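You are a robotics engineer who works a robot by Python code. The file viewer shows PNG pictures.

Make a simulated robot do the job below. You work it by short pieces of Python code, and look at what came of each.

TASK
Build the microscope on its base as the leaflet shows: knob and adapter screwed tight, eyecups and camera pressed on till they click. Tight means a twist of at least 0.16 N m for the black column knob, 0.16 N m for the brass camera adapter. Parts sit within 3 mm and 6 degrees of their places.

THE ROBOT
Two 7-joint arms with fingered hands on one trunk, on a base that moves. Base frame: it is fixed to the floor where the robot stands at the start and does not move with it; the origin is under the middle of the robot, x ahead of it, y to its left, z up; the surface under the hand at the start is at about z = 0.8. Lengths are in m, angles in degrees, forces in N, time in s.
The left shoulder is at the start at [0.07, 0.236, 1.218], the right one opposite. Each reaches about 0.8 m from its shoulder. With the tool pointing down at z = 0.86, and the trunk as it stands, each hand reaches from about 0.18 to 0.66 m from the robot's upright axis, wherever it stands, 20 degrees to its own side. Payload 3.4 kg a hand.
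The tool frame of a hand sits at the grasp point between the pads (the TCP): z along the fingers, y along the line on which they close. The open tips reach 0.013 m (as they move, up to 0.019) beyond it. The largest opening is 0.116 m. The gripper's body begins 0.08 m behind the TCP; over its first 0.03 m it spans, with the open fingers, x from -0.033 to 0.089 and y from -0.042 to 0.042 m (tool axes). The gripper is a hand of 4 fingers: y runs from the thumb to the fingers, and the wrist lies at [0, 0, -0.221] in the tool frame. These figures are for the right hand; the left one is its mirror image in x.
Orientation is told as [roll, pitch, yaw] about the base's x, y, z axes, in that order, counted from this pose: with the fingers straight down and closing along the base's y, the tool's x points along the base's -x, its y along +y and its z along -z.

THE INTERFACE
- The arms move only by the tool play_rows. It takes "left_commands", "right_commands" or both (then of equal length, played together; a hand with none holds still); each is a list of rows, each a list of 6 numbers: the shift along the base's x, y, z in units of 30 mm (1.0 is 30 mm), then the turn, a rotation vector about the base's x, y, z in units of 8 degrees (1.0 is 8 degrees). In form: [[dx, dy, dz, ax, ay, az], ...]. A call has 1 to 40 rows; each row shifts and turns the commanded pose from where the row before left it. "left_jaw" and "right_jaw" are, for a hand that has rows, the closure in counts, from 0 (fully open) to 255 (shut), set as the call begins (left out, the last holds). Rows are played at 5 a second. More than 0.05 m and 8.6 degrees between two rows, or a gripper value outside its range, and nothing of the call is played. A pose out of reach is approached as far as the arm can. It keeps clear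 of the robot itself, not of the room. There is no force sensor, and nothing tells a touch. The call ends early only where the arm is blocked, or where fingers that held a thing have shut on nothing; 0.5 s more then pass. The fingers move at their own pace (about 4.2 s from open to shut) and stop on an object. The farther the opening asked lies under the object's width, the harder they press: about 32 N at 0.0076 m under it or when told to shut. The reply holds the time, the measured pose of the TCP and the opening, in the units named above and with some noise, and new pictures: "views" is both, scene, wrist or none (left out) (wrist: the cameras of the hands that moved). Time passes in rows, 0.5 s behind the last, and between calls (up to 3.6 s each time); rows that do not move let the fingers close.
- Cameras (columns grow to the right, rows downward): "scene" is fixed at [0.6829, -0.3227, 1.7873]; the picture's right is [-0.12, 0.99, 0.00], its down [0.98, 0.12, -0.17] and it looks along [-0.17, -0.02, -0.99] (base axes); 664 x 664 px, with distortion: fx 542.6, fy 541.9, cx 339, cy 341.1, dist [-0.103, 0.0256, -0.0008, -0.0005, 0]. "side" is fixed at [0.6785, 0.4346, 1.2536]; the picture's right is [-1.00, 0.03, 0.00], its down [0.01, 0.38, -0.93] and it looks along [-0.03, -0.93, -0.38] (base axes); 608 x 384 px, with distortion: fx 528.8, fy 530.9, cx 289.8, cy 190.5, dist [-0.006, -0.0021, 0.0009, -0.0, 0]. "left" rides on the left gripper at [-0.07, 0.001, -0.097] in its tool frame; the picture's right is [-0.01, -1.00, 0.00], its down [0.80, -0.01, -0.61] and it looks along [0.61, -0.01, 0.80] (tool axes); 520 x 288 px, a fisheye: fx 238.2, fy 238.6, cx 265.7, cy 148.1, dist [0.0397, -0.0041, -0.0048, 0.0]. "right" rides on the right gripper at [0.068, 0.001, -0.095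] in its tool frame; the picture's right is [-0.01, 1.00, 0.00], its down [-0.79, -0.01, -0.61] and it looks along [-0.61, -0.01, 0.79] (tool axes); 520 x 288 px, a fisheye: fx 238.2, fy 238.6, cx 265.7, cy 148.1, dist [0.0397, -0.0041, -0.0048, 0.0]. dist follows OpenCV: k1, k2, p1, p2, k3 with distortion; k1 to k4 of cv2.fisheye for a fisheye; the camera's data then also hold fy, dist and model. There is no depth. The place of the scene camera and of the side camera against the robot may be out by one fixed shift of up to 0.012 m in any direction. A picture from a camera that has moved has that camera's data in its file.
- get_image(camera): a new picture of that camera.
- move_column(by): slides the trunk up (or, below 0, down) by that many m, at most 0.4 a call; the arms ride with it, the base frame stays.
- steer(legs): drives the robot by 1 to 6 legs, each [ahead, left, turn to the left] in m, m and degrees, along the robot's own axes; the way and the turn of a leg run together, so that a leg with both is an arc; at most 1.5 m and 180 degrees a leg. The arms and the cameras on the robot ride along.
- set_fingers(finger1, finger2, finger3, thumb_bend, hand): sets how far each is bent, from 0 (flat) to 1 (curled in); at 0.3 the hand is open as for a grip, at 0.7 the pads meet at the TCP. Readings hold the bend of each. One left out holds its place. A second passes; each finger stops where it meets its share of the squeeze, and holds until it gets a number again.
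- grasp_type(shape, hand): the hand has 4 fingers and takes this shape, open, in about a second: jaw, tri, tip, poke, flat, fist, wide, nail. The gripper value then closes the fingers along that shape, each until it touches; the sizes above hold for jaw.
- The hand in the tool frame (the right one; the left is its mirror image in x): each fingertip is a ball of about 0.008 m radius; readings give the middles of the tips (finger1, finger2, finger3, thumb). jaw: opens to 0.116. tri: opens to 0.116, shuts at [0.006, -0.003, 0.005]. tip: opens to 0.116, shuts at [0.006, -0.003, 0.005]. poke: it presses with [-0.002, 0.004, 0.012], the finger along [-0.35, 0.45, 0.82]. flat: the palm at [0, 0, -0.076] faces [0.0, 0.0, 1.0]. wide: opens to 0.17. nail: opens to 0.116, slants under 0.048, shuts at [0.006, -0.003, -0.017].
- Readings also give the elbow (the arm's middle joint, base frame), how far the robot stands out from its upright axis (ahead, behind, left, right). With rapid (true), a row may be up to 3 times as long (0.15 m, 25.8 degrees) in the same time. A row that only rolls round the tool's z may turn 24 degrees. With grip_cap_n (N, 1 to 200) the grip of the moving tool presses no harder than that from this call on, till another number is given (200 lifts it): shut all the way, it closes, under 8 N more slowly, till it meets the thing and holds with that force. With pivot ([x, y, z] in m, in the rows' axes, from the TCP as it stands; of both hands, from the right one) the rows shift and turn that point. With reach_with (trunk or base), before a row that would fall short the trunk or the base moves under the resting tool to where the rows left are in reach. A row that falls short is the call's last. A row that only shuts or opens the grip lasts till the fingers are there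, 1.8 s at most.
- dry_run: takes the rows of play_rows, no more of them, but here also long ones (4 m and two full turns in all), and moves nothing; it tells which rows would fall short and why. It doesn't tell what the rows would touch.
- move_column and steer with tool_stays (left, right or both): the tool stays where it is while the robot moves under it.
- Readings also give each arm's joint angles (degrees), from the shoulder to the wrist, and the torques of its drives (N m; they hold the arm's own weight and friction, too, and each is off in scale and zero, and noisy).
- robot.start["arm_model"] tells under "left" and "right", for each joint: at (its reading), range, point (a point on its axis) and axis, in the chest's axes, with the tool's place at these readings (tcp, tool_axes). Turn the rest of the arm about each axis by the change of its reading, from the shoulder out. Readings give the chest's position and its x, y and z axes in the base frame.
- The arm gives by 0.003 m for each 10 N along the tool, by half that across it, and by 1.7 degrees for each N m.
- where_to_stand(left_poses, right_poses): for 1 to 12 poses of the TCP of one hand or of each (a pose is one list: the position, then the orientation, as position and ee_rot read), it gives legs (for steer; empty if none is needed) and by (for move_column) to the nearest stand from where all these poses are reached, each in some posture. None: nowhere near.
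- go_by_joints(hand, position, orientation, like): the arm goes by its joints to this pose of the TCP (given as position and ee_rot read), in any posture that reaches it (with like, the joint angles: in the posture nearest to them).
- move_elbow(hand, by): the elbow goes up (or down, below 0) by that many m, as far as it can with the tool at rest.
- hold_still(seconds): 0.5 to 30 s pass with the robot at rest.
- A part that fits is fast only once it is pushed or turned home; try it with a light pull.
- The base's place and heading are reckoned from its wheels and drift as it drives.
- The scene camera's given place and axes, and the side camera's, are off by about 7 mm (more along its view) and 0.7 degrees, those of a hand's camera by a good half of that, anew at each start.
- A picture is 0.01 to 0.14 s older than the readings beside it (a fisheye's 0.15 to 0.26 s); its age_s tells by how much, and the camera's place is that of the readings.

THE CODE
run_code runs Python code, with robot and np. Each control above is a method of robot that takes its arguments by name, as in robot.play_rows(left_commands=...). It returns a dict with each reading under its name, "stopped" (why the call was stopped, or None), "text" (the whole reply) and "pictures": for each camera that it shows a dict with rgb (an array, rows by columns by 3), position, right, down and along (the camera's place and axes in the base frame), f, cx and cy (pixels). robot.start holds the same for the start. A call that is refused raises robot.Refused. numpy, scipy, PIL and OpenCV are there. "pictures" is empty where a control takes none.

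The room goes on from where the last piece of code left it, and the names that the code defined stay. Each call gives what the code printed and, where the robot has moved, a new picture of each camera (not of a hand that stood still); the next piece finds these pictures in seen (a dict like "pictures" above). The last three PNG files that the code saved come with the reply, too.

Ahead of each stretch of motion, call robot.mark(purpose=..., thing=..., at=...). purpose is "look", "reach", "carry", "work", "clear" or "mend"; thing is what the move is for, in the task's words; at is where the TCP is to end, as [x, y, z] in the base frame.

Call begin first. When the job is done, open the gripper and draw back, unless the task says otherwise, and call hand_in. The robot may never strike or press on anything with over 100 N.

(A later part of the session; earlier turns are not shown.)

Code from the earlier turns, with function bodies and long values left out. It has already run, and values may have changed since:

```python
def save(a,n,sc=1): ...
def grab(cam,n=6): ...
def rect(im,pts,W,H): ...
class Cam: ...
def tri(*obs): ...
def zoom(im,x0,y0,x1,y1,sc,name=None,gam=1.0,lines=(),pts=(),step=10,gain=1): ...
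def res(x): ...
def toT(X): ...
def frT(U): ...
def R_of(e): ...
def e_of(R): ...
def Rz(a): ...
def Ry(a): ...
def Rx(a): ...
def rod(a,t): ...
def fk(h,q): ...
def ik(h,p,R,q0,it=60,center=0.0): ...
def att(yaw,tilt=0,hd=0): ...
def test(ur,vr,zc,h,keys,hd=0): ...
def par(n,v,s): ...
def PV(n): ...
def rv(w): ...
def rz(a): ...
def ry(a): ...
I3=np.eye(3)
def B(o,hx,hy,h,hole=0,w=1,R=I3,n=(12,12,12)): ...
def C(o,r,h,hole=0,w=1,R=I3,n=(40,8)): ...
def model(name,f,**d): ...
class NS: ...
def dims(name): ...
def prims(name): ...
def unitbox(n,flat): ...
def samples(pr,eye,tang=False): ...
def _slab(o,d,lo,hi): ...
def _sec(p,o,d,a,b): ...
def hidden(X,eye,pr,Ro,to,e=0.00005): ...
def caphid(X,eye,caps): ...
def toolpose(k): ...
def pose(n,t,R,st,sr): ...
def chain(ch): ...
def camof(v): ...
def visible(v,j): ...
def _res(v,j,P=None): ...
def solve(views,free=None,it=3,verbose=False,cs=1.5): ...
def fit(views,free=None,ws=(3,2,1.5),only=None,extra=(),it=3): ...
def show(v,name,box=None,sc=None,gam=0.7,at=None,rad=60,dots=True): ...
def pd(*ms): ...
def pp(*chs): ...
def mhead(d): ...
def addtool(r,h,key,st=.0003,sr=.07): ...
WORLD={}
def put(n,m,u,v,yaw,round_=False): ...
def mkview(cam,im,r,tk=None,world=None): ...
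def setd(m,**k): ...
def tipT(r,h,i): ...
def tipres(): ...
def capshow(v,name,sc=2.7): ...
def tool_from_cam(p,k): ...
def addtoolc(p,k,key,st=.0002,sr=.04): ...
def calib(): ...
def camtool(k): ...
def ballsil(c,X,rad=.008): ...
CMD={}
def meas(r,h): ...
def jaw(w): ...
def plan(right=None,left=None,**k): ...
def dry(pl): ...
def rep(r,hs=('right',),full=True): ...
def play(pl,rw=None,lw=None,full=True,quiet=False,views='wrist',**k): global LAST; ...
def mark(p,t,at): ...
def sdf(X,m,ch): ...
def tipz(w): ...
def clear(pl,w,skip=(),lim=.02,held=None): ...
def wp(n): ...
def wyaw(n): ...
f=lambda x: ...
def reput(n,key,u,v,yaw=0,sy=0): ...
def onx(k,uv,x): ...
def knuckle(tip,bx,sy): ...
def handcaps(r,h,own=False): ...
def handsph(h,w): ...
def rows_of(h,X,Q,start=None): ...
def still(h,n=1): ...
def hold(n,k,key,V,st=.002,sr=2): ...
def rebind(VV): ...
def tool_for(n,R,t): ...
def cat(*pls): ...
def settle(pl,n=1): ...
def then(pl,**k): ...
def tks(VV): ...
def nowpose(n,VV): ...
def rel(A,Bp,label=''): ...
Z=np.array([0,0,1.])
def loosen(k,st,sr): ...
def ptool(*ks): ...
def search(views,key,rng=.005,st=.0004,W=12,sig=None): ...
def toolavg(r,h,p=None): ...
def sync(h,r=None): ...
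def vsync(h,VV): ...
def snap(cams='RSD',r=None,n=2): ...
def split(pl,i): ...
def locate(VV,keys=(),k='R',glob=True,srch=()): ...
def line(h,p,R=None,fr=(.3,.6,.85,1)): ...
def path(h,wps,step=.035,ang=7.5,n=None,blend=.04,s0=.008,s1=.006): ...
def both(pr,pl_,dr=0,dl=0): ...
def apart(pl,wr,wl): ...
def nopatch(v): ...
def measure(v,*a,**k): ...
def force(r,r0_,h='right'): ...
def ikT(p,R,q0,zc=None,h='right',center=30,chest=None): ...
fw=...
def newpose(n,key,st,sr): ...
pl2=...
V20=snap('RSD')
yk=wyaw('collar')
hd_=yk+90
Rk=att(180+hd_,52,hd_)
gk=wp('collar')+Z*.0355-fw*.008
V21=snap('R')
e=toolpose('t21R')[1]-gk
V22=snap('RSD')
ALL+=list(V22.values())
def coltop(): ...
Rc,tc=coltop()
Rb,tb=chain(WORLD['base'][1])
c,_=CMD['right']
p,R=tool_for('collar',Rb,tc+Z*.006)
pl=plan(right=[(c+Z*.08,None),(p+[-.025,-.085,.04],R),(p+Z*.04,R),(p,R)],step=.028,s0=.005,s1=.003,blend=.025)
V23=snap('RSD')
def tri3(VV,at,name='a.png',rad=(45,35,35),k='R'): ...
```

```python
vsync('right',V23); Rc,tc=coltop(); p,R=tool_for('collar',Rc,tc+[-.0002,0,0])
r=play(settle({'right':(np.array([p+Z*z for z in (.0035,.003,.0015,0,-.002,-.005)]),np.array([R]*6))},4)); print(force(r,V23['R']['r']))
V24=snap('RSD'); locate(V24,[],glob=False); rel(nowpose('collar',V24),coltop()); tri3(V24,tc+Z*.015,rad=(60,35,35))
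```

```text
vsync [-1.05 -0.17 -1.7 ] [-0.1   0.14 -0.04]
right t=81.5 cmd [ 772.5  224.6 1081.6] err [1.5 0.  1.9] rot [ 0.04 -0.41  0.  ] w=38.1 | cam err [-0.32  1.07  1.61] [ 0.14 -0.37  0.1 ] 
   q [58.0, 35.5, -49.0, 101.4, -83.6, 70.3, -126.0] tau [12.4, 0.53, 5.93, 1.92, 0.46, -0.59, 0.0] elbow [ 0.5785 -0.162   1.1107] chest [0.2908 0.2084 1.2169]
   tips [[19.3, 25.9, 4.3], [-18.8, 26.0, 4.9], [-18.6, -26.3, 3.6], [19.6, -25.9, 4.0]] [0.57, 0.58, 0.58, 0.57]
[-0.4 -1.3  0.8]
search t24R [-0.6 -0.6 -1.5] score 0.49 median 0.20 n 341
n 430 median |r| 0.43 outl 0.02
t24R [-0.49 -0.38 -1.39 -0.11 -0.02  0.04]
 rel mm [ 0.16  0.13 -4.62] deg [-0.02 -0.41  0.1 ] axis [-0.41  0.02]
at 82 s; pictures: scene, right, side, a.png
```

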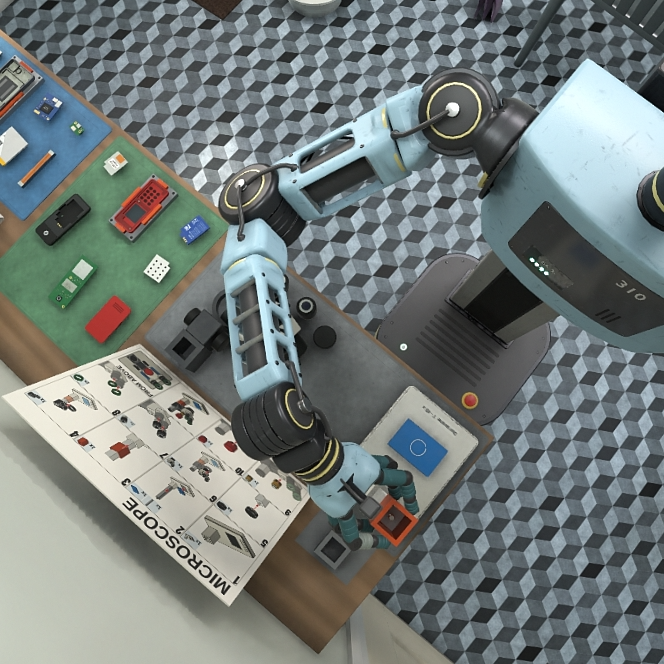

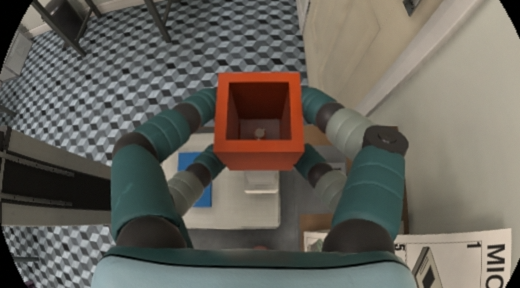

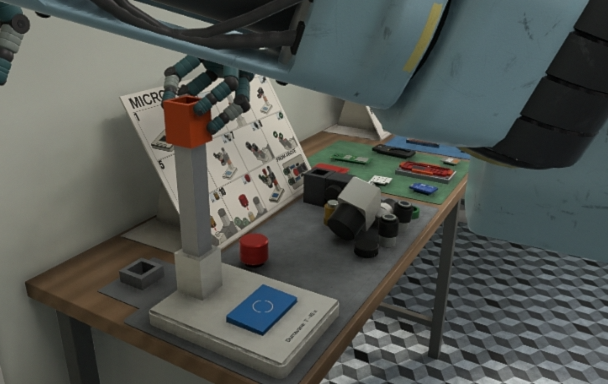

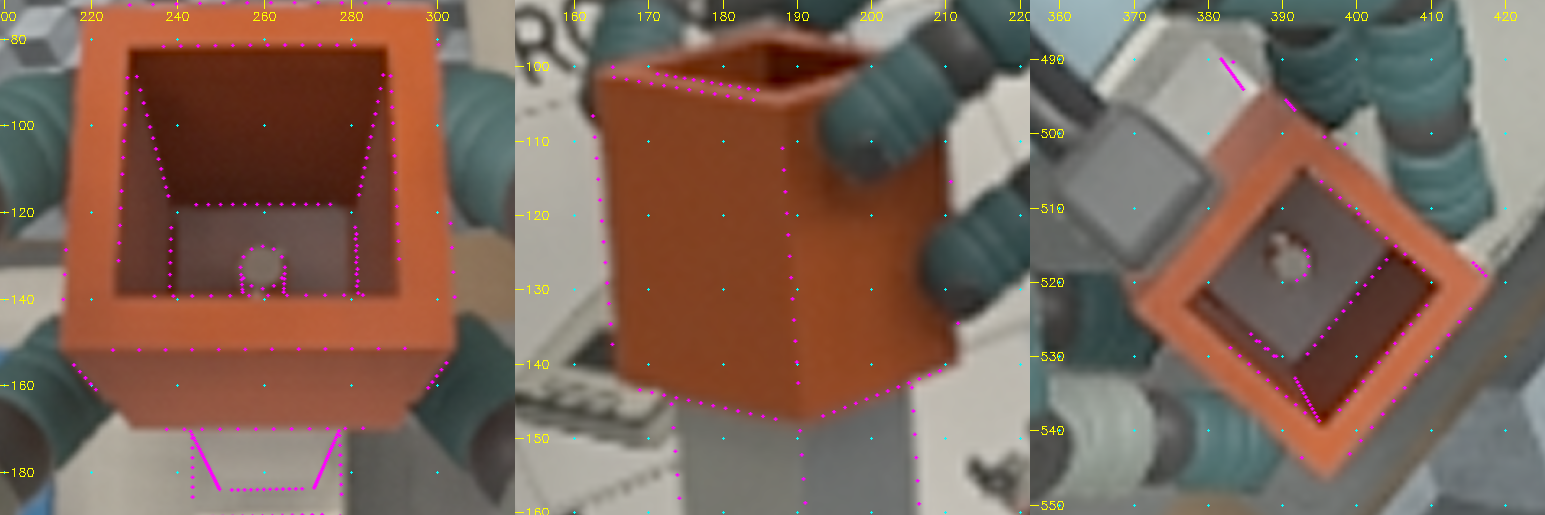

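```python
vsync('right',V24); Rc,tc=coltop(); Rb,tb=chain(WORLD['base'][1]); db=dims('base'); sock=tb+Z*db.sh
p,R=tool_for('collar',Rc,sock+Z*.0003)
pl=plan(right=[(CMD['right'][0]*.9+p*.1,R),(p,R)],step=.012,s0=.004,s1=.002); a,b=split(pl,8)
r=play(a); F=force(r,V24['R']['r']); print(F); assert np.abs(F).max()<8
r=play(settle(b,3)); print(force(r,V24['R']['r']))
V25=snap('RSD'); locate(V25,['g_collar'],glob=False); rel(nowpose('collar',V25),(Rb,sock)); tri3(V25,sock+Z*.025,rad=(60,35,35))
```

```text
vsync [0.1  0.16 0.38] [-0.02 -0.41  0.1 ]
right t=83.9 cmd [ 772.3  224.8 1004.6] err [ 1.6 -0.1  0.7] rot [-0.16  0.09 -0.37] w=38.1 | cam err [ 1.4  -1.04  1.49] [-0.22  0.04 -0.36] 
   q [50.0, 36.1, -52.1, 99.4, -86.9, 64.2, -132.9] tau [11.5, 0.67, 5.68, 2.24, 0.39, -0.5, -0.03] elbow [ 0.5579 -0.1619  1.0804] chest [0.2907 0.2084 1.2169]
   tips [[19.3, 25.9, 4.3], [-18.8, 26.0, 4.9], [-18.6, -26.3, 3.6], [19.6, -25.9, 4.0]] [0.58, 0.58, 0.58, 0.57]
[ 0.2 -0.3  0.8]
right t=87.1 cmd [772.  224.9 923.4] err [ 0.6 -0.3  1.2] rot [-0.16  0.09 -0.37] w=37.6 | cam err [ 0.46 -0.39  2.38] [-0.22  0.08 -0.23] 
   q [43.1, 34.3, -55.0, 93.2, -88.6, 58.3, -142.6] tau [11.14, 0.44, 5.21, 3.51, 0.65, -0.37, 0.0] elbow [ 0.5438 -0.1548  1.0552] chest [0.291  0.2082 1.2169]
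   tips [[19.3, 25.9, 4.3], [-18.8, 26.0, 4.9], [-19.0, -27.3, 3.7], [18.8, -26.9, 5.2]] [0.58, 0.58, 0.57, 0.57]
[ 1.8 -1.1  0.2]
search t25R [-0.   0.6 -1.2] score 0.44 median 0.18 n 201
n 234 median |r| 0.5 outl 0.1
t25R [-0.18  0.39 -0.22 -0.    0.19  0.01]
 rel mm [ 0.2  -0.26  1.15] deg [-0.24 -0.07 -1.76] axis [-0.07  0.24]
at 87 s; pictures: scene, right, side, a.png
```

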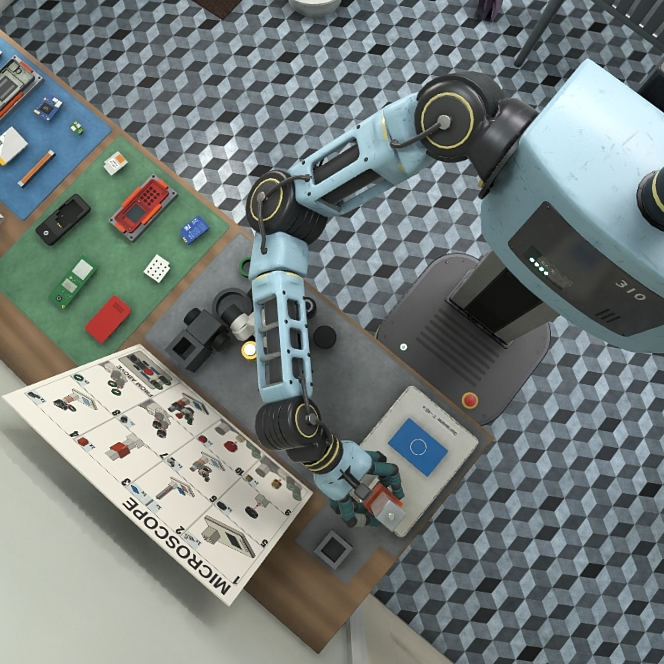

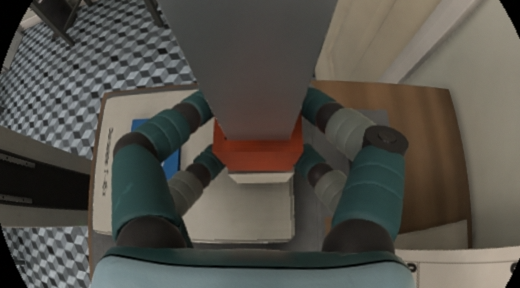

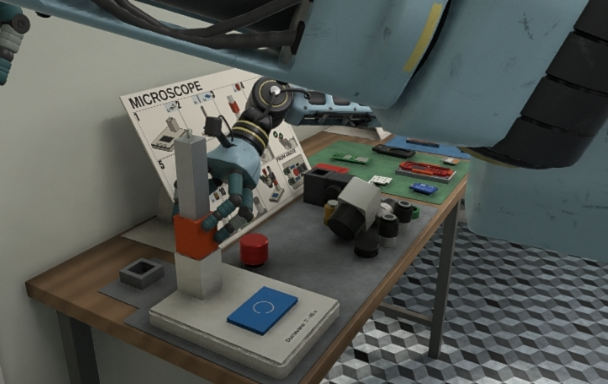

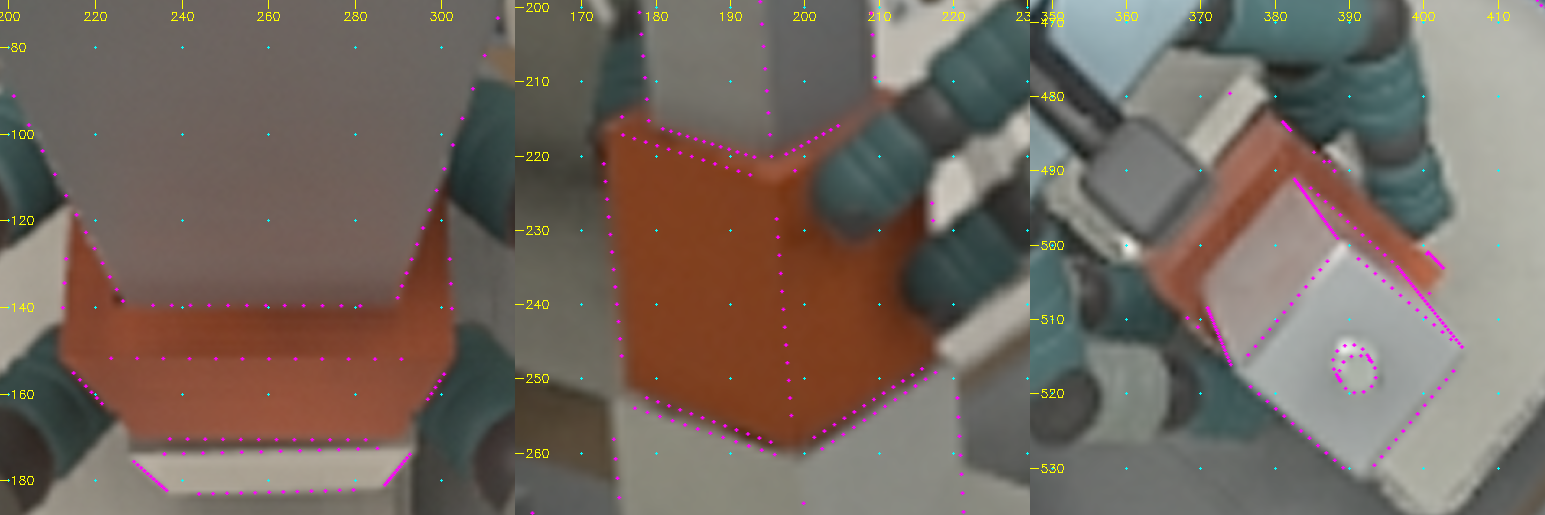

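```python
c,R=CMD['right']; r=play({'right':(np.array([c-Z*.001]),np.array([Rz(1.4)@R]))},full=False)
mark('clear','orange collar',c+[0,-.05,.02]); r=play(still('right',1),rw=.066)
pose('p_collar2',[0,0,db.sh],I3,[.001,.001,0],[0,0,2]); WORLD['collar']=('collar',('tab','p_base','p_collar2')); newpose('col','p_col3',[.0005,.0005,.0003],[.4,.4,1])
Rh,th=chain(WORLD['head'][1]); pd('head'); pp(WORLD['head'][1])
S_,N_=handsph('right',.067); N_=np.array(N_)
res_=[]
for beta in (0,10,20,30,40):
  for x in (4,8,12):
    for z in (66,72,78,83):
        Rg=Ry(beta)@att(180); tg=np.array([x,0,z])/1000
        balls=np.array([Rg@[s*.019,0,.005]+tg for s in (1,-1)])*1000
        mg=min((33.3-balls[:,0]).min(),(93.5-balls[:,2]).min(),(balls[:,2]-40).min())
        if mg<6: continue
        P=S_[:,:3]@(Rh@Rg).T+th+Rh@tg; o={}
        for n in ('adp','ep1','ep2','car','head'):
            d=sdf(P,*WORLD[n])-S_[:,3]; o[n]=(int(round(d.min()*1000)),str(N_[d.argmin()]))
        print(beta,x,z,round(mg),o)
```

```text
right t=87.9 cmd [772.  224.9 922.4] err [1.  0.4 0.6] rot [-0.17  0.21 -0.31] w=37.6 | cam err [0.56 0.93 2.7 ] [-0.18  0.21 -0.15] 
right t=89.7 cmd [772.  224.9 922.4] err [1.  0.3 0.6] rot [-0.27  0.14 -0.39] w=66.0 | cam err [0.53 0.83 2.69] [-0.2   0.19 -0.17] 
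   q [43.5, 33.7, -55.0, 91.7, -87.4, 59.6, -144.7] tau [11.43, 0.77, 5.16, 3.04, 0.56, -0.35, 0.02] elbow [ 0.5447 -0.1519  1.0555] chest [0.2907 0.2084 1.2169]
   tips [[19.1, 40.7, 5.1], [-18.6, 40.6, 5.3], [-18.6, -40.8, 5.0], [19.5, -41.3, 5.0]] [0.47, 0.48, 0.47, 0.47]
head r=27.80(0.04) z1=39.27(0.08) x0=-39.82(0.38) x1=33.00(0.16) w=28.34(0.06) z2=93.43(0.11) sx=12.22(0.15) sr=11.28(0.06) sh=10.90(0.13) bx=-43.13(0.29) bz=72.32(0.24) ba=18.04(0.26) bw=50.95(0.13) bh=17.57(0.37) tx=-62.65(0.15) ty=31.93(0.04) tz=122.26(0.11) tl=25.31(0.07) tr=17.74(0.04) ti=17.04(0.08) t=32.43(0.17)
('tab', 'p_head2') [683.64 -40.21 827.67] [59.84 -8.73 99.02] sd [0.26 0.26 0.08 0.07 0.07 0.06]
0 4 66 10 {'adp': (-1, 'tip'), 'ep1': (-9, 'prox'), 'ep2': (7, 'tip'), 'car': (12, 'prox'), 'head': (0, 'mid')}
0 4 72 10 {'adp': (3, 'tip'), 'ep1': (-7, 'prox'), 'ep2': (10, 'tip'), 'car': (12, 'prox'), 'head': (0, 'mid')}
0 4 78 10 {'adp': (7, 'tip'), 'ep1': (-4, 'prox'), 'ep2': (13, 'tip'), 'car': (12, 'prox'), 'head': (-1, 'mid')}
0 4 83 10 {'adp': (11, 'tip'), 'ep1': (-4, 'mid'), 'ep2': (16, 'tip'), 'car': (14, 'prox'), 'head': (0, 'tip')}
0 8 66 6 {'adp': (2, 'tip'), 'ep1': (-6, 'prox'), 'ep2': (7, 'tip'), 'car': (16, 'prox'), 'head': (4, 'mid')}
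0 8 72 6 {'adp': (6, 'tip'), 'ep1': (-4, 'prox'), 'ep2': (9, 'tip'), 'car': (15, 'prox'), 'head': (3, 'mid')}
0 8 78 6 {'adp': (10, 'tip'), 'ep1': (-1, 'mid'), 'ep2': (12, 'tip'), 'car': (16, 'prox'), 'head': (3, 'mid')}
0 8 83 6 {'adp': (13, 'tip'), 'ep1': (-1, 'mid'), 'ep2': (15, 'tip'), 'car': (17, 'prox'), 'head': (3, 'tip')}
10 4 66 11 {'adp': (1, 'tip'), 'ep1': (-2, 'prox'), 'ep2': (6, 'tip'), 'car': (19, 'prox'), 'head': (3, 'tip')}
10 4 72 11 {'adp': (5, 'tip'), 'ep1': (0, 'mid'), 'ep2': (8, 'tip'), 'car': (19, 'prox'), 'head': (2, 'mid')}
10 4 78 11 {'adp': (9, 'tip'), 'ep1': (0, 'mid'), 'ep2': (10, 'tip'), 'car': (20, 'prox'), 'head': (1, 'tip')}
10 4 83 11 {'adp': (14, 'tip'), 'ep1': (0, 'mid'), 'ep2': (13, 'tip'), 'car': (21, 'mid'), 'head': (0, 'tip')}
10 8 66 7 {'adp': (4, 'tip'), 'ep1': (2, 'prox'), 'ep2': (8, 'tip'), 'car': (23, 'prox'), 'head': (5, 'tip')}
10 8 72 7 {'adp': (7, 'tip'), 'ep1': (3, 'mid'), 'ep2': (10, 'tip'), 'car': (23, 'prox'), 'head': (5, 'tip')}
10 8 78 7 {'adp': (12, 'tip'), 'ep1': (4, 'mid'), 'ep2': (13, 'tip'), 'car': (24, 'prox'), 'head': (5, 'tip')}
10 8 83 7 {'adp': (15, 'tip'), 'ep1': (3, 'mid'), 'ep2': (15, 'tip'), 'car': (25, 'mid'), 'head': (4, 'tip')}
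20 4 66 13 {'adp': (3, 'tip'), 'ep1': (6, 'mid'), 'ep2': (4, 'tip'), 'car': (28, 'prox'), 'head': (3, 'tip')}
20 4 72 13 {'adp': (7, 'tip'), 'ep1': (4, 'mid'), 'ep2': (6, 'tip'), 'car': (28, 'prox'), 'head': (2, 'tip')}
20 4 78 13 {'adp': (12, 'tip'), 'ep1': (4, 'mid'), 'ep2': (8, 'tip'), 'car': (27, 'mid'), 'head': (1, 'tip')}
20 4 83 9 {'adp': (17, 'tip'), 'ep1': (3, 'mid'), 'ep2': (11, 'tip'), 'car': (26, 'mid'), 'head': (0, 'tip')}
20 8 66 9 {'adp': (6, 'tip'), 'ep1': (9, 'mid'), 'ep2': (7, 'tip'), 'car': (32, 'prox'), 'head': (5, 'tip')}
20 8 72 9 {'adp': (10, 'tip'), 'ep1': (8, 'mid'), 'ep2': (8, 'tip'), 'car': (32, 'prox'), 'head': (5, 'tip')}
20 8 78 9 {'adp': (14, 'tip'), 'ep1': (7, 'mid'), 'ep2': (10, 'tip'), 'car': (31, 'mid'), 'head': (5, 'tip')}
20 8 83 9 {'adp': (18, 'tip'), 'ep1': (6, 'mid'), 'ep2': (13, 'tip'), 'car': (30, 'mid'), 'head': (3, 'tip')}
30 4 66 12 {'adp': (6, 'tip'), 'ep1': (10, 'mid'), 'ep2': (2, 'tip'), 'car': (33, 'mid'), 'head': (2, 'tip')}
30 4 72 15 {'adp': (10, 'tip'), 'ep1': (8, 'mid'), 'ep2': (4, 'tip'), 'car': (31, 'tip'), 'head': (2, 'tip')}
30 4 78 10 {'adp': (15, 'tip'), 'ep1': (6, 'mid'), 'ep2': (6, 'tip'), 'car': (30, 'tip'), 'head': (1, 'tip')}
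30 8 66 11 {'adp': (8, 'tip'), 'ep1': (13, 'mid'), 'ep2': (5, 'tip'), 'car': (36, 'tip'), 'head': (5, 'tip')}
30 8 72 11 {'adp': (13, 'tip'), 'ep1': (11, 'mid'), 'ep2': (6, 'tip'), 'car': (34, 'tip'), 'head': (5, 'tip')}
30 8 78 10 {'adp': (17, 'tip'), 'ep1': (9, 'mid'), 'ep2': (8, 'tip'), 'car': (33, 'tip'), 'head': (4, 'tip')}
30 12 66 7 {'adp': (11, 'tip'), 'ep1': (16, 'mid'), 'ep2': (8, 'tip'), 'car': (39, 'tip'), 'head': (5, 'tip')}
30 12 72 7 {'adp': (15, 'tip'), 'ep1': (14, 'mid'), 'ep2': (8, 'tip'), 'car': (37, 'tip'), 'head': (5, 'tip')}
30 12 78 7 {'adp': (20, 'tip'), 'ep1': (12, 'mid'), 'ep2': (10, 'tip'), 'car': (36, 'tip'), 'head': (5, 'tip')}
40 4 66 10 {'adp': (9, 'tip'), 'ep1': (13, 'mid'), 'ep2': (1, 'tip'), 'car': (33, 'tip'), 'head': (3, 'tip')}
40 4 72 13 {'adp': (14, 'tip'), 'ep1': (10, 'mid'), 'ep2': (2, 'tip'), 'car': (31, 'tip'), 'head': (3, 'tip')}
40 4 78 7 {'adp': (19, 'tip'), 'ep1': (8, 'mid'), 'ep2': (4, 'tip'), 'car': (30, 'tip'), 'head': (1, 'tip')}
40 8 66 10 {'adp': (11, 'tip'), 'ep1': (16, 'mid'), 'ep2': (3, 'tip'), 'car': (36, 'tip'), 'head': (5, 'tip')}
40 8 72 13 {'adp': (16, 'tip'), 'ep1': (13, 'mid'), 'ep2': (4, 'tip'), 'car': (34, 'tip'), 'head': (5, 'tip')}
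40 8 78 7 {'adp': (21, 'tip'), 'ep1': (11, 'tip'), 'ep2': (6, 'tip'), 'car': (33, 'tip'), 'head': (5, 'tip')}
40 12 66 10 {'adp': (14, 'tip'), 'ep1': (19, 'mid'), 'ep2': (6, 'tip'), 'car': (39, 'tip'), 'head': (5, 'tip')}
40 12 72 10 {'adp': (18, 'tip'), 'ep1': (16, 'mid'), 'ep2': (7, 'tip'), 'car': (38, 'tip'), 'head': (5, 'tip')}
40 12 78 7 {'adp': (23, 'tip'), 'ep1': (14, 'tip'), 'ep2': (8, 'tip'), 'car': (36, 'tip'), 'head': (5, 'tip')}
at 90 s; pictures: scene, right, side
```

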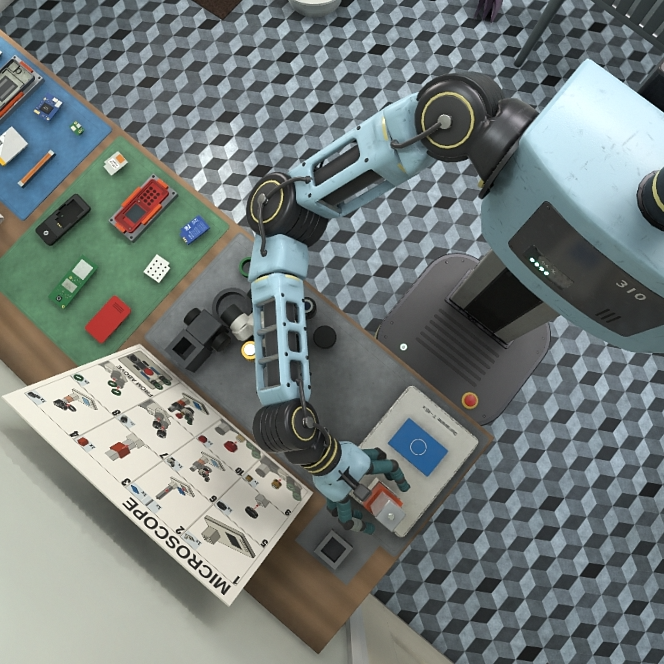

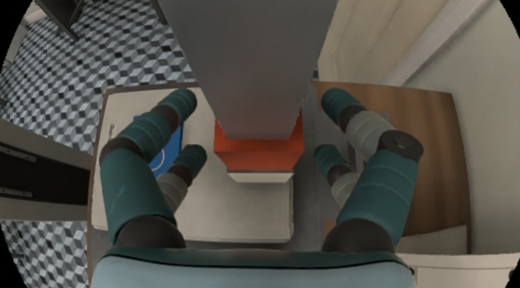

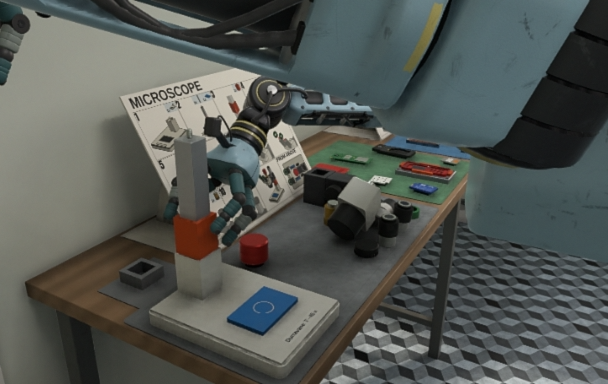

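```python
c,R=CMD['right']; zt=PV('tab')[2]
def headplan(yaw,beta,hb,via):
    Rg=Ry(beta)@att(yaw); tg=np.array([.010,0,.073]); R1=Rh@Rg; p1=th+Rh@tg
    R2=Rz(hb)@Rg; p2=np.array([.73,.025,zt])+Rz(hb)@tg
    a=plan(right=[(c+[0,-.06,.02],None),((.72,0,1.0),via),(p1-R1[:,2]*.08,R1),(p1-R1[:,2]*.045,R1)],step=.028,ang=8.4,s1=.004,blend=.03)
    return a,(p1,R1),(p2,R2)
for yaw,via in ((180,att(265,38,90)),(0,att(170,20,90))):
    a,g1,g2=headplan(yaw,28,85,via); q0=[40,50,-60,100,-80,80,-140 if yaw else 0]
    print(yaw,ikT(*g1,q0),ikT(*g2,q0))
    b=then(a,right=[g1,(g1[0]+Z*.06,None),(g2[0]+Z*.05,g2[1]),g2],step=.045,s0=.045,s1=.045,ang=8.4,blend=0)
    if len(b['right'][0])>40: b={'right':(b['right'][0][::-2][::-1],b['right'][1][::-2][::-1])}
    dry(b)
```

```text
180 (array([  70.,   95., -101.,  115.,  -68.,   40., -172.]), np.float64(0.0212), 0, array([ 0.38, -0.3 ,  1.21])) (array([  92.,   25., -118.,   95.,  -97.,   90., -102.]), np.float64(0.0), 25, array([ 0.63, -0.11,  1.21]))
31 rows every row is in reach
right fingertips at the last pose, as now bent (base frame): [[0.673, -0.388, 0.865], [0.652, -0.414, 0.883], [0.588, -0.363, 0.882], [0.608, -0.337, 0.865]]
0 (array([ 20.,  96., -55., 115., -63.,  37.,  -1.]), np.float64(0.0), 29, array([ 0.39, -0.3 ,  1.23])) (array([  92.,   25., -118.,   95.,  -97.,   90.,   78.]), np.float64(0.0), 25, array([ 0.63, -0.11,  1.21]))
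21 rows every row is in reach
right fingertips at the last pose, as now bent (base frame): [[0.587, -0.363, 0.882], [0.608, -0.337, 0.864], [0.672, -0.388, 0.865], [0.651, -0.414, 0.882]]
at 90 s; pictures: scene, side
```

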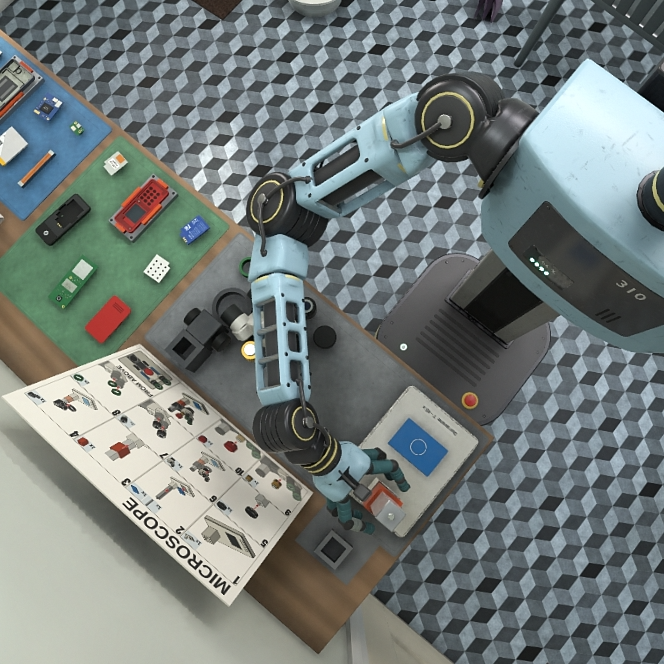

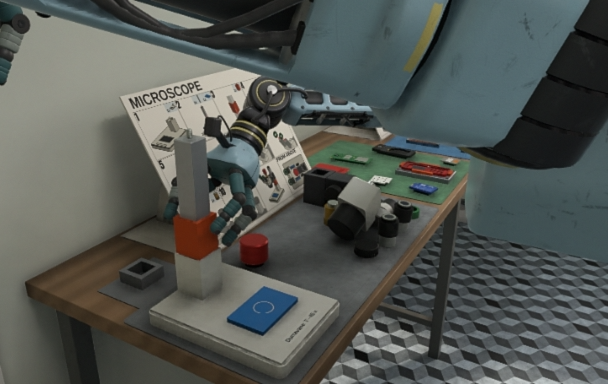

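```python
a,g1,g2=headplan(0,28,85,att(170,20,90))
p1,R1=g1
a=plan(right=[(c+[0,-.065,.02],None),((.71,0.0,1.01),att(170,20,90)),(p1-R1[:,2]*.09,R1),(p1-R1[:,2]*.05,R1)],step=.026,ang=7.5,s1=.004,blend=.03)
clear(a,.067,lim=.035); print(len(a['right'][0]))
mark('mend','head',p1); r=play(settle(a,3))
V26=snap('RSD'); locate(V26,['p_head2','p_collar2','p_col3'],glob=True); pp(WORLD['head'][1],('p_collar2',),('p_col3',)); pd('head'); show(V26['R'],'a.png')
```

```text
right clear: ['base-tip 17.0mm@0.0', 'col-cam 8.4mm@0.0', 'collar-tip 11.3mm@2.5', 'ep1-tip 27.7mm@33.0', 'head-tip 14.4mm@33.0']
33
right t=98.4 cmd [ 660.7 -123.   914. ] err [2.1 0.  1. ] rot [ 0.09  0.43 -0.12] w=66.0 | cam err [2.93 0.02 2.51] [0.06 0.29 0.01] 
   q [34.6, 103.5, -64.0, 117.8, -55.6, 42.6, -4.9] tau [4.31, 8.28, 5.09, -0.14, 0.34, -0.11, -0.06] elbow [ 0.3637 -0.2983  1.2584] chest [0.2912 0.2073 1.2182]
   tips [[19.1, 40.7, 5.1], [-18.6, 40.6, 5.3], [-18.6, -40.8, 5.0], [19.5, -41.3, 5.0]] [0.47, 0.47, 0.47, 0.47]
search t26R [0.6 1.2 0.3] score 0.43 median 0.25 n 879
n 1798 median |r| 0.48 outl 0.05
n 47870 median |r| 0.32 outl 0.01
t26R [0.65 0.6  0.11 0.05 0.11 0.2 ]
('tab', 'p_head2') [683.34 -40.39 827.37] [59.89 -8.72 98.94] sd [0.23 0.24 0.08 0.06 0.05 0.05]
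('p_collar2',) [ 0.55 -0.36 84.23] [-0.    0.   -0.48] sd [0.06 0.08 0.   0.   0.   0.21]
('p_col3',) [-0.16 -0.01 19.98] [ 0.18  0.14 -0.75] sd [0.23 0.3  0.26 0.09 0.07 0.32]
head r=27.82(0.04) z1=39.22(0.08) x0=-40.13(0.21) x1=33.28(0.14) w=28.37(0.05) z2=93.39(0.10) sx=12.00(0.12) sr=11.10(0.03) sh=11.17(0.12) bx=-42.90(0.22) bz=72.37(0.22) ba=18.39(0.20) bw=51.04(0.12) bh=17.71(0.34) tx=-62.67(0.14) ty=31.94(0.04) tz=122.42(0.10) tl=25.17(0.06) tr=17.75(0.04) ti=17.04(0.08) t=31.91(0.16)
at 98 s; pictures: scene, right, side, a.png
```

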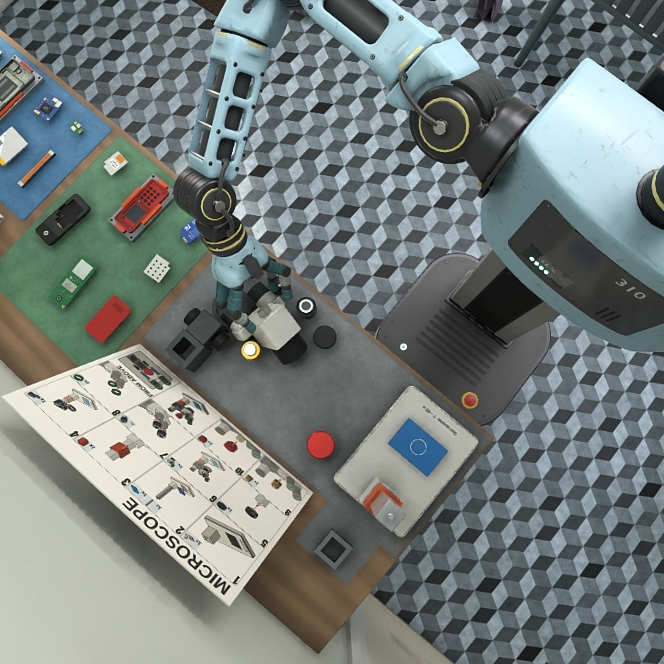

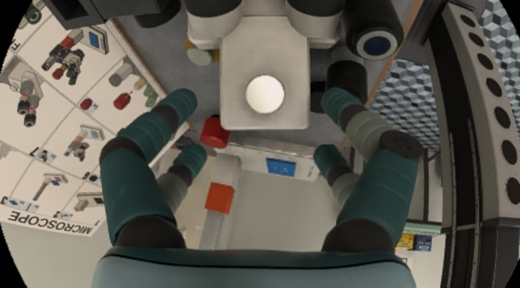

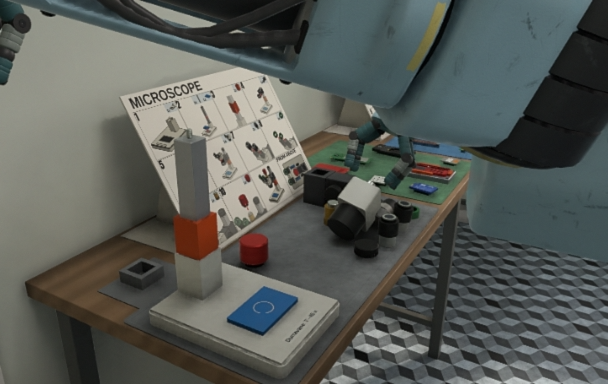

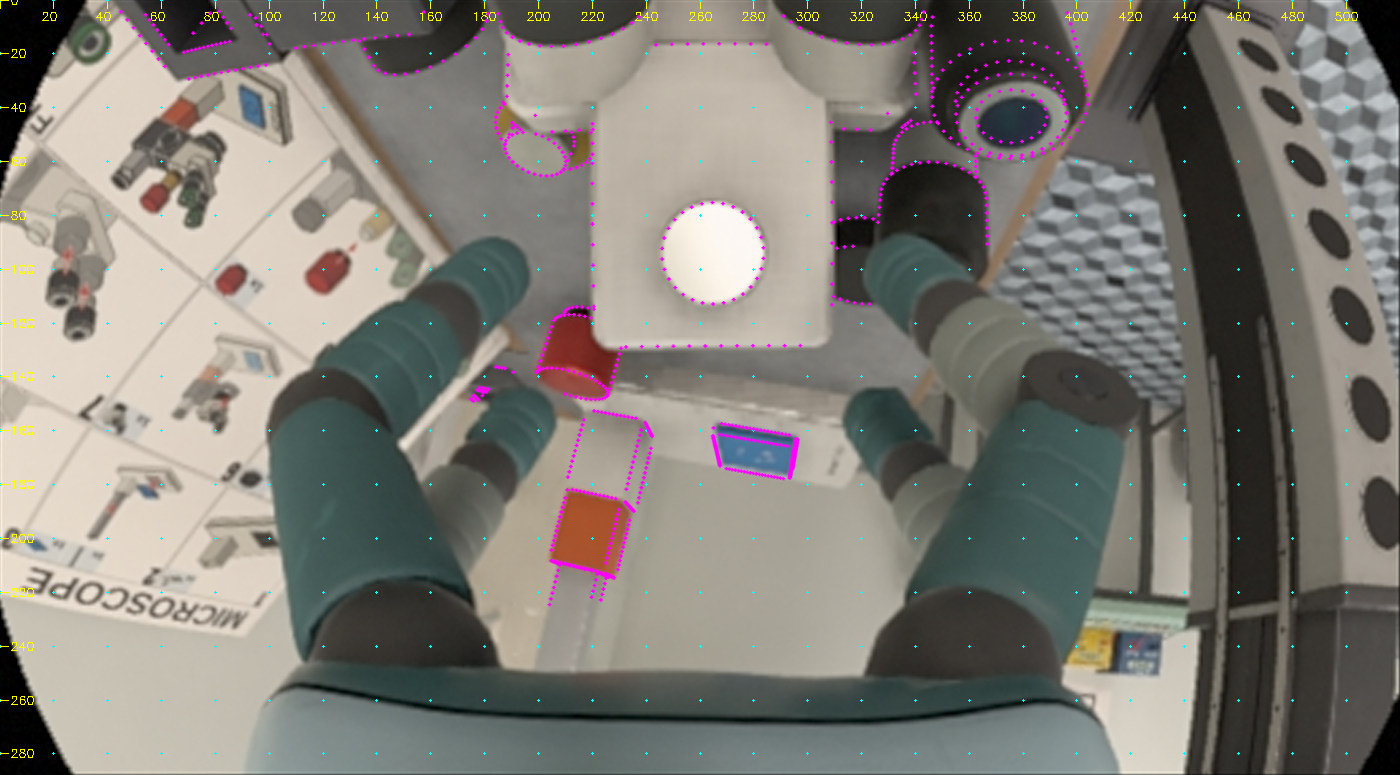

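```python
vsync('right',V26); Rh,th=chain(WORLD['head'][1]); Rg=Ry(28)@att(0); tg=np.array([.0095,0,.073]); R1=Rh@Rg; p1=th+Rh@tg
pl=plan(right=[(p1-R1[:,2]*.035,R1),(p1,R1)],step=.01,s0=.006,s1=.003); clear(pl,.067)
r=play(settle(pl,3)); V27=snap('R'); locate(V27,[],glob=False); e=toolpose('t27R')[1]-p1; print(e); assert np.abs(e).max()<.003
vsync('right',V27); r=play(settle(line('right',p1,R1,(1,)),5),rw=0,grip_cap_n=30)
V28=snap('RSD'); hold('head','R','g_head',V28['R']); rebind(V28); locate(V28,['g_head'],glob=False,srch=['g_head']); rel(nowpose('head',V28),(Rh,th)); show(V28['R'],'a.png')
```

```text
vsync [3.16 0.62 1.84] [0.12 0.46 0.14]
right clear: ['ep1-mid 11.1mm@7.0', 'ep2-tip 7.6mm@7.0', 'adp-tip 13.6mm@7.0', 'head-tip 5.1mm@3.8']
right t=101.1 cmd [670.8 -97.9 871.6] err [-0.3 -1.6  0.3] rot [ 0.07 -0.25 -0.05] w=66.0 | cam err [ 0.45 -1.23 -0.29] [-0.06 -0.35  0.07] 
   q [30.8, 95.6, -64.9, 115.9, -64.1, 36.9, -0.2] tau [5.08, 8.4, 4.91, 0.55, 0.28, -0.13, -0.05] elbow [ 0.3821 -0.2981  1.2244] chest [0.2913 0.2074 1.2182]
   tips [[19.1, 40.7, 5.1], [-18.6, 40.6, 5.3], [-18.6, -40.8, 5.0], [19.5, -41.3, 5.0]] [0.47, 0.47, 0.47, 0.47]
search t27R [ 0.3  1.5 -0. ] score 0.35 median 0.17 n 494
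n 392 median |r| 0.63 outl 0.1
t27R [ 0.38  1.34  0.1  -0.    0.1   0.17]
[ 0.0005 -0.0001  0.0001]
vsync [ 0.46 -0.08  0.12] [ 0.   -0.2   0.18]
right t=102.9 cmd [670.8 -97.9 871.6] err [-0.4 -1.1 -0.2] rot [ 0.17 -0.24 -0.35] w=51.4 | cam err [-0.39  0.17 -0.57] [ 0.18 -0.23 -0.39] 
   q [30.7, 95.7, -65.0, 116.0, -64.1, 36.5, 0.1] tau [4.27, 8.35, 4.27, 0.57, 0.25, 0.31, 0.0] elbow [ 0.3821 -0.2981  1.2244] chest [0.2907 0.2073 1.2174]
   tips [[19.2, 33.5, 4.3], [-18.7, 32.6, 3.5], [-18.8, -34.0, 5.0], [19.3, -33.7, 4.2]] [0.53, 0.53, 0.52, 0.51]
search g_head [ 0.6  0.6 -0.3] score 0.46 median 0.12 n 109
search t28R [-0.   0.9  0.3] score 0.37 median 0.21 n 645
n 727 median |r| 0.44 outl 0.05
t28R [ 0.29  0.83  0.33 -0.06  0.2   0.14]
 rel mm [ 0.08  0.33 -0.05] deg [ 0.04  0.06 -0.16] axis [ 0.06 -0.04]
at 103 s; pictures: scene, right, side, a.png
```

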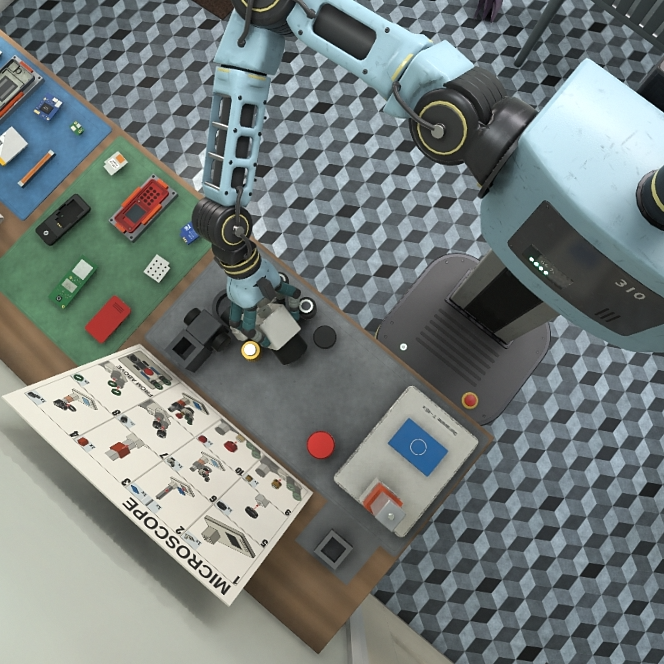

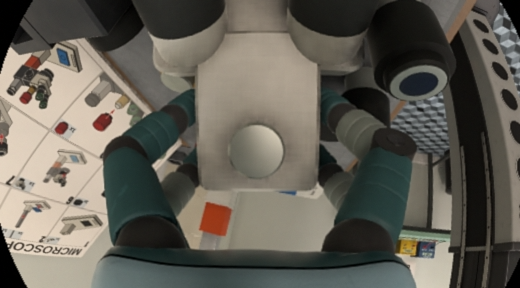

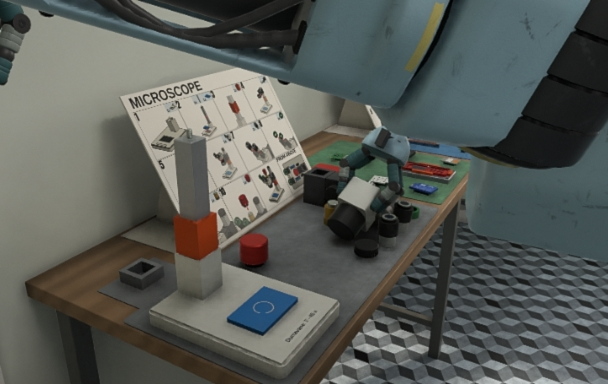

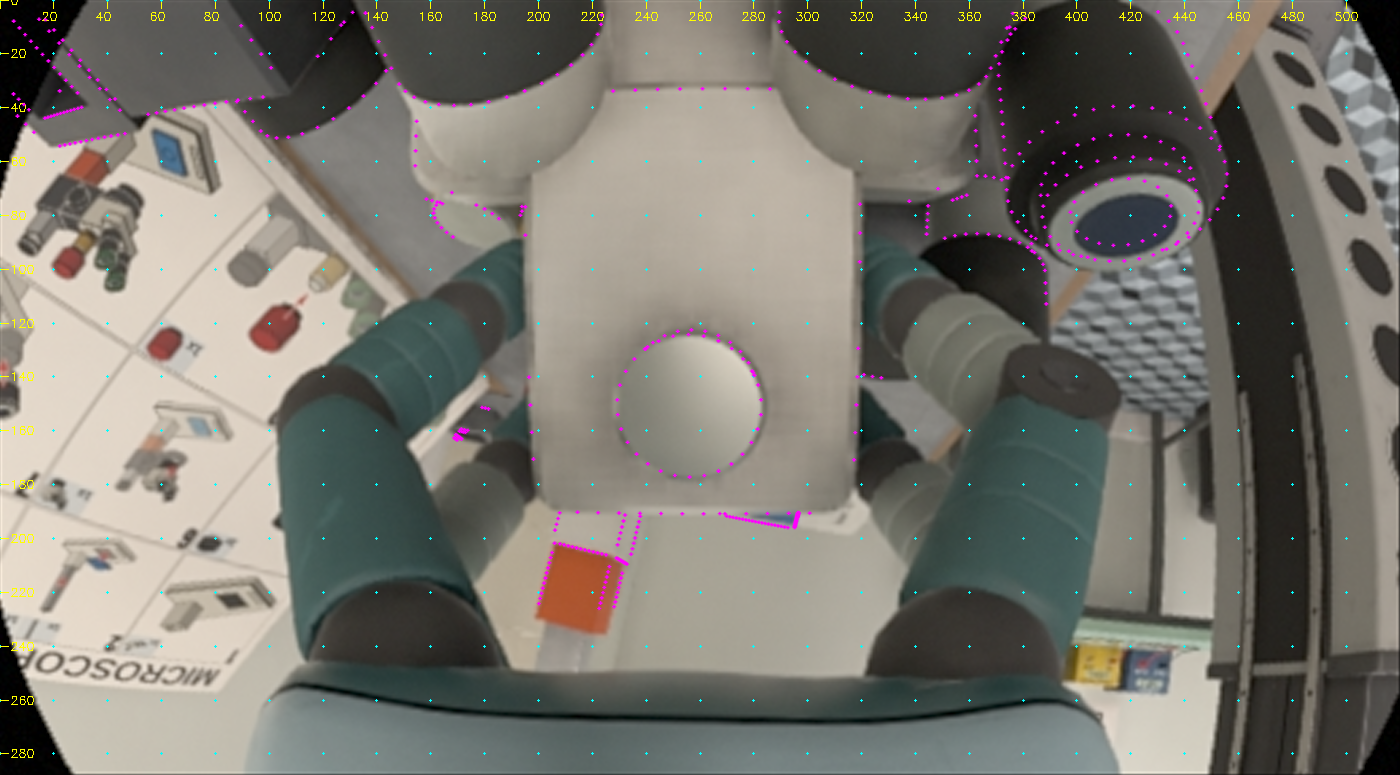

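```python
newpose('ep1','p_ep1c',[.003,.003,.001],[2,2,0]); rebind(V28); rebind({'S':V26['S']}) if False else None
search(list(V28.values()),'p_ep1c',.003,.0003); fit(list(V28.values()),['p_ep1c'],ws=(2,1.5)); pp(WORLD['ep1'][1],('tab','p_ep1b'))
def surf(m,ch,st=.002):
    R,t=chain(ch); o=[]
    for p in prims(m):
        if p['k']=='c' and p['h']:
            a,z=np.meshgrid(np.arange(0,6.28,st/p['r']),np.linspace(0,p['h'],int(p['h']/st)+2)); o.append(np.c_[p['r']*np.cos(a.ravel()),p['r']*np.sin(a.ravel()),z.ravel()]@p['R'].T+p['o'])
    return np.vstack(o)@R.T+t
Pe=surf(*WORLD['ep1']); Pa=surf(*WORLD['adp']); Pc=surf(*WORLD['car']); hch=V28['R']['W']['head']
for du in (-.1,0,.05,.1):
  for dv in (-.1,0):
    d=np.array([du,dv,1]); print(du,dv,[[round(sdf(P-d*s,*hch).min()*1000,1) for s in (0,.005,.01,.02,.03,.04,.05)] for P in (Pe,Pa)].__repr__().replace('np.float64',''))
show(V28['R'],'a.png',(320,0,480,120))
```

```text
search p_ep1c [-0.6  1.2  1.2] score 0.27 median 0.19 n 276
n 197 median |r| 0.6 outl 0.11
('tab', 'p_ep1c') [ 606.16 -145.89  803.99] [-0.42 -0.43 -0.  ] sd [0.29 0.23 0.1  0.25 0.34 0.  ]
('tab', 'p_ep1b') [ 606.04 -146.65  802.77] [-0.  0.  0.] sd [0.28 0.27 0.   0.   0.   0.  ]
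-0.1 -0.1 [[(3.1), (2.6), (2.2), (1.3), (0.8), (1.1), (2.8)], [(3.7), (4.2), (4.5), (5.3), (11.5), (17.6), (25.8)]]
-0.1 0 [[(3.1), (2.6), (2.2), (1.2), (1.2), (1.1), (3.8)], [(3.7), (4.2), (4.7), (5.7), (11.8), (18.1), (26.2)]]
0 -0.1 [[(3.1), (3.1), (3.2), (3.3), (3.7), (5.0), (7.3)], [(3.7), (3.7), (3.5), (3.4), (9.7), (14.8), (23.4)]]
0 0 [[(3.1), (3.1), (3.1), (3.2), (4.1), (5.0), (7.8)], [(3.7), (3.7), (3.8), (3.8), (10.3), (15.3), (23.7)]]
0.05 -0.1 [[(3.1), (3.4), (3.7), (4.3), (5.2), (6.9), (9.6)], [(3.7), (3.4), (3.1), (2.4), (8.2), (13.6), (22.5)]]
0.05 0 [[(3.1), (3.4), (3.6), (4.2), (5.5), (7.0), (9.9)], [(3.7), (3.5), (3.3), (2.8), (8.9), (14.2), (22.8)]]
0.1 -0.1 [[(3.1), (3.6), (4.2), (5.3), (6.6), (8.9), (12.0)], [(3.7), (3.2), (2.6), (1.4), (6.8), (12.7), (21.9)]]
0.1 0 [[(3.1), (3.6), (4.1), (5.2), (7.0), (9.0), (12.2)], [(3.7), (3.2), (2.8), (1.9), (7.5), (13.2), (22.2)]]
at 103 s; pictures: a.png
```

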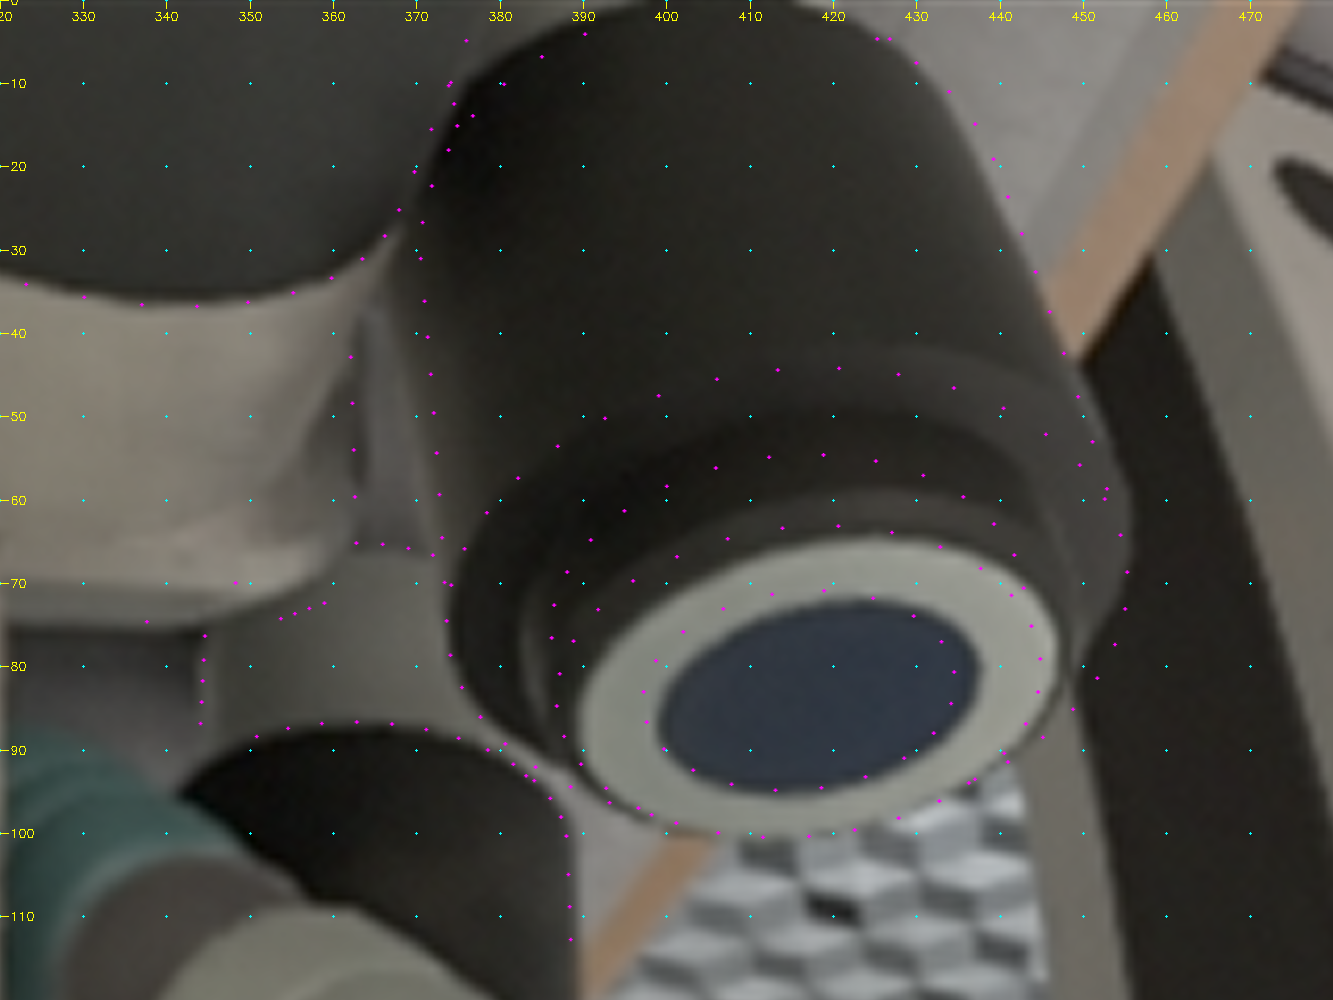

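```python
WORLD['ep1']=('ep',('tab','p_ep1b'))
c,R=CMD['right']
r=play(settle({'right':(np.array([c+[.02*z,0,z] for z in (.002,.005,.009,.015,.023,.033,.046,.06)]),np.array([R]*8))},3)); print(force(r,V27['R']['r']))
V29=snap('RSD'); newpose('head','g_head2',.002,3); rebind(V29); locate(V29,['g_head2'],glob=False,srch=['g_head2']); rel(chain(('g_head2',)),chain(('g_head',))); show(V29['R'],'a.png')
```

```text
right t=105.8 cmd [672.  -97.9 931.6] err [-1.4 -3.1 -2. ] rot [ 0.16 -0.15 -0.5 ] w=51.5 | cam err [-1.17 -1.38 -1.39] [ 0.19 -0.09 -0.38] 
   q [34.3, 102.9, -60.3, 121.6, -59.9, 42.2, 3.1] tau [7.38, 7.89, 7.96, 0.36, 0.98, -0.7, -0.02] elbow [ 0.3618 -0.3006  1.2549] chest [0.2928 0.2069 1.2167]
   tips [[19.1, 33.4, 4.5], [-19.2, 34.1, 5.9], [-18.8, -34.0, 5.0], [19.3, -33.7, 4.2]] [0.52, 0.52, 0.52, 0.51]
[-0.8 -0.3 -8.3]
search g_head2 [ 0.3  0.3 -0.3] score 0.48 median 0.13 n 109
search t29R [0.6 1.5 0.9] score 0.46 median 0.24 n 527
n 711 median |r| 0.44 outl 0.03
t29R [0.7  1.63 0.91 0.07 0.01 0.16]
 rel mm [-0.54  0.21  0.34] deg [-0.03  0.27 -0.15] axis [0.27 0.03]
at 106 s; pictures: scene, right, side, a.png
```

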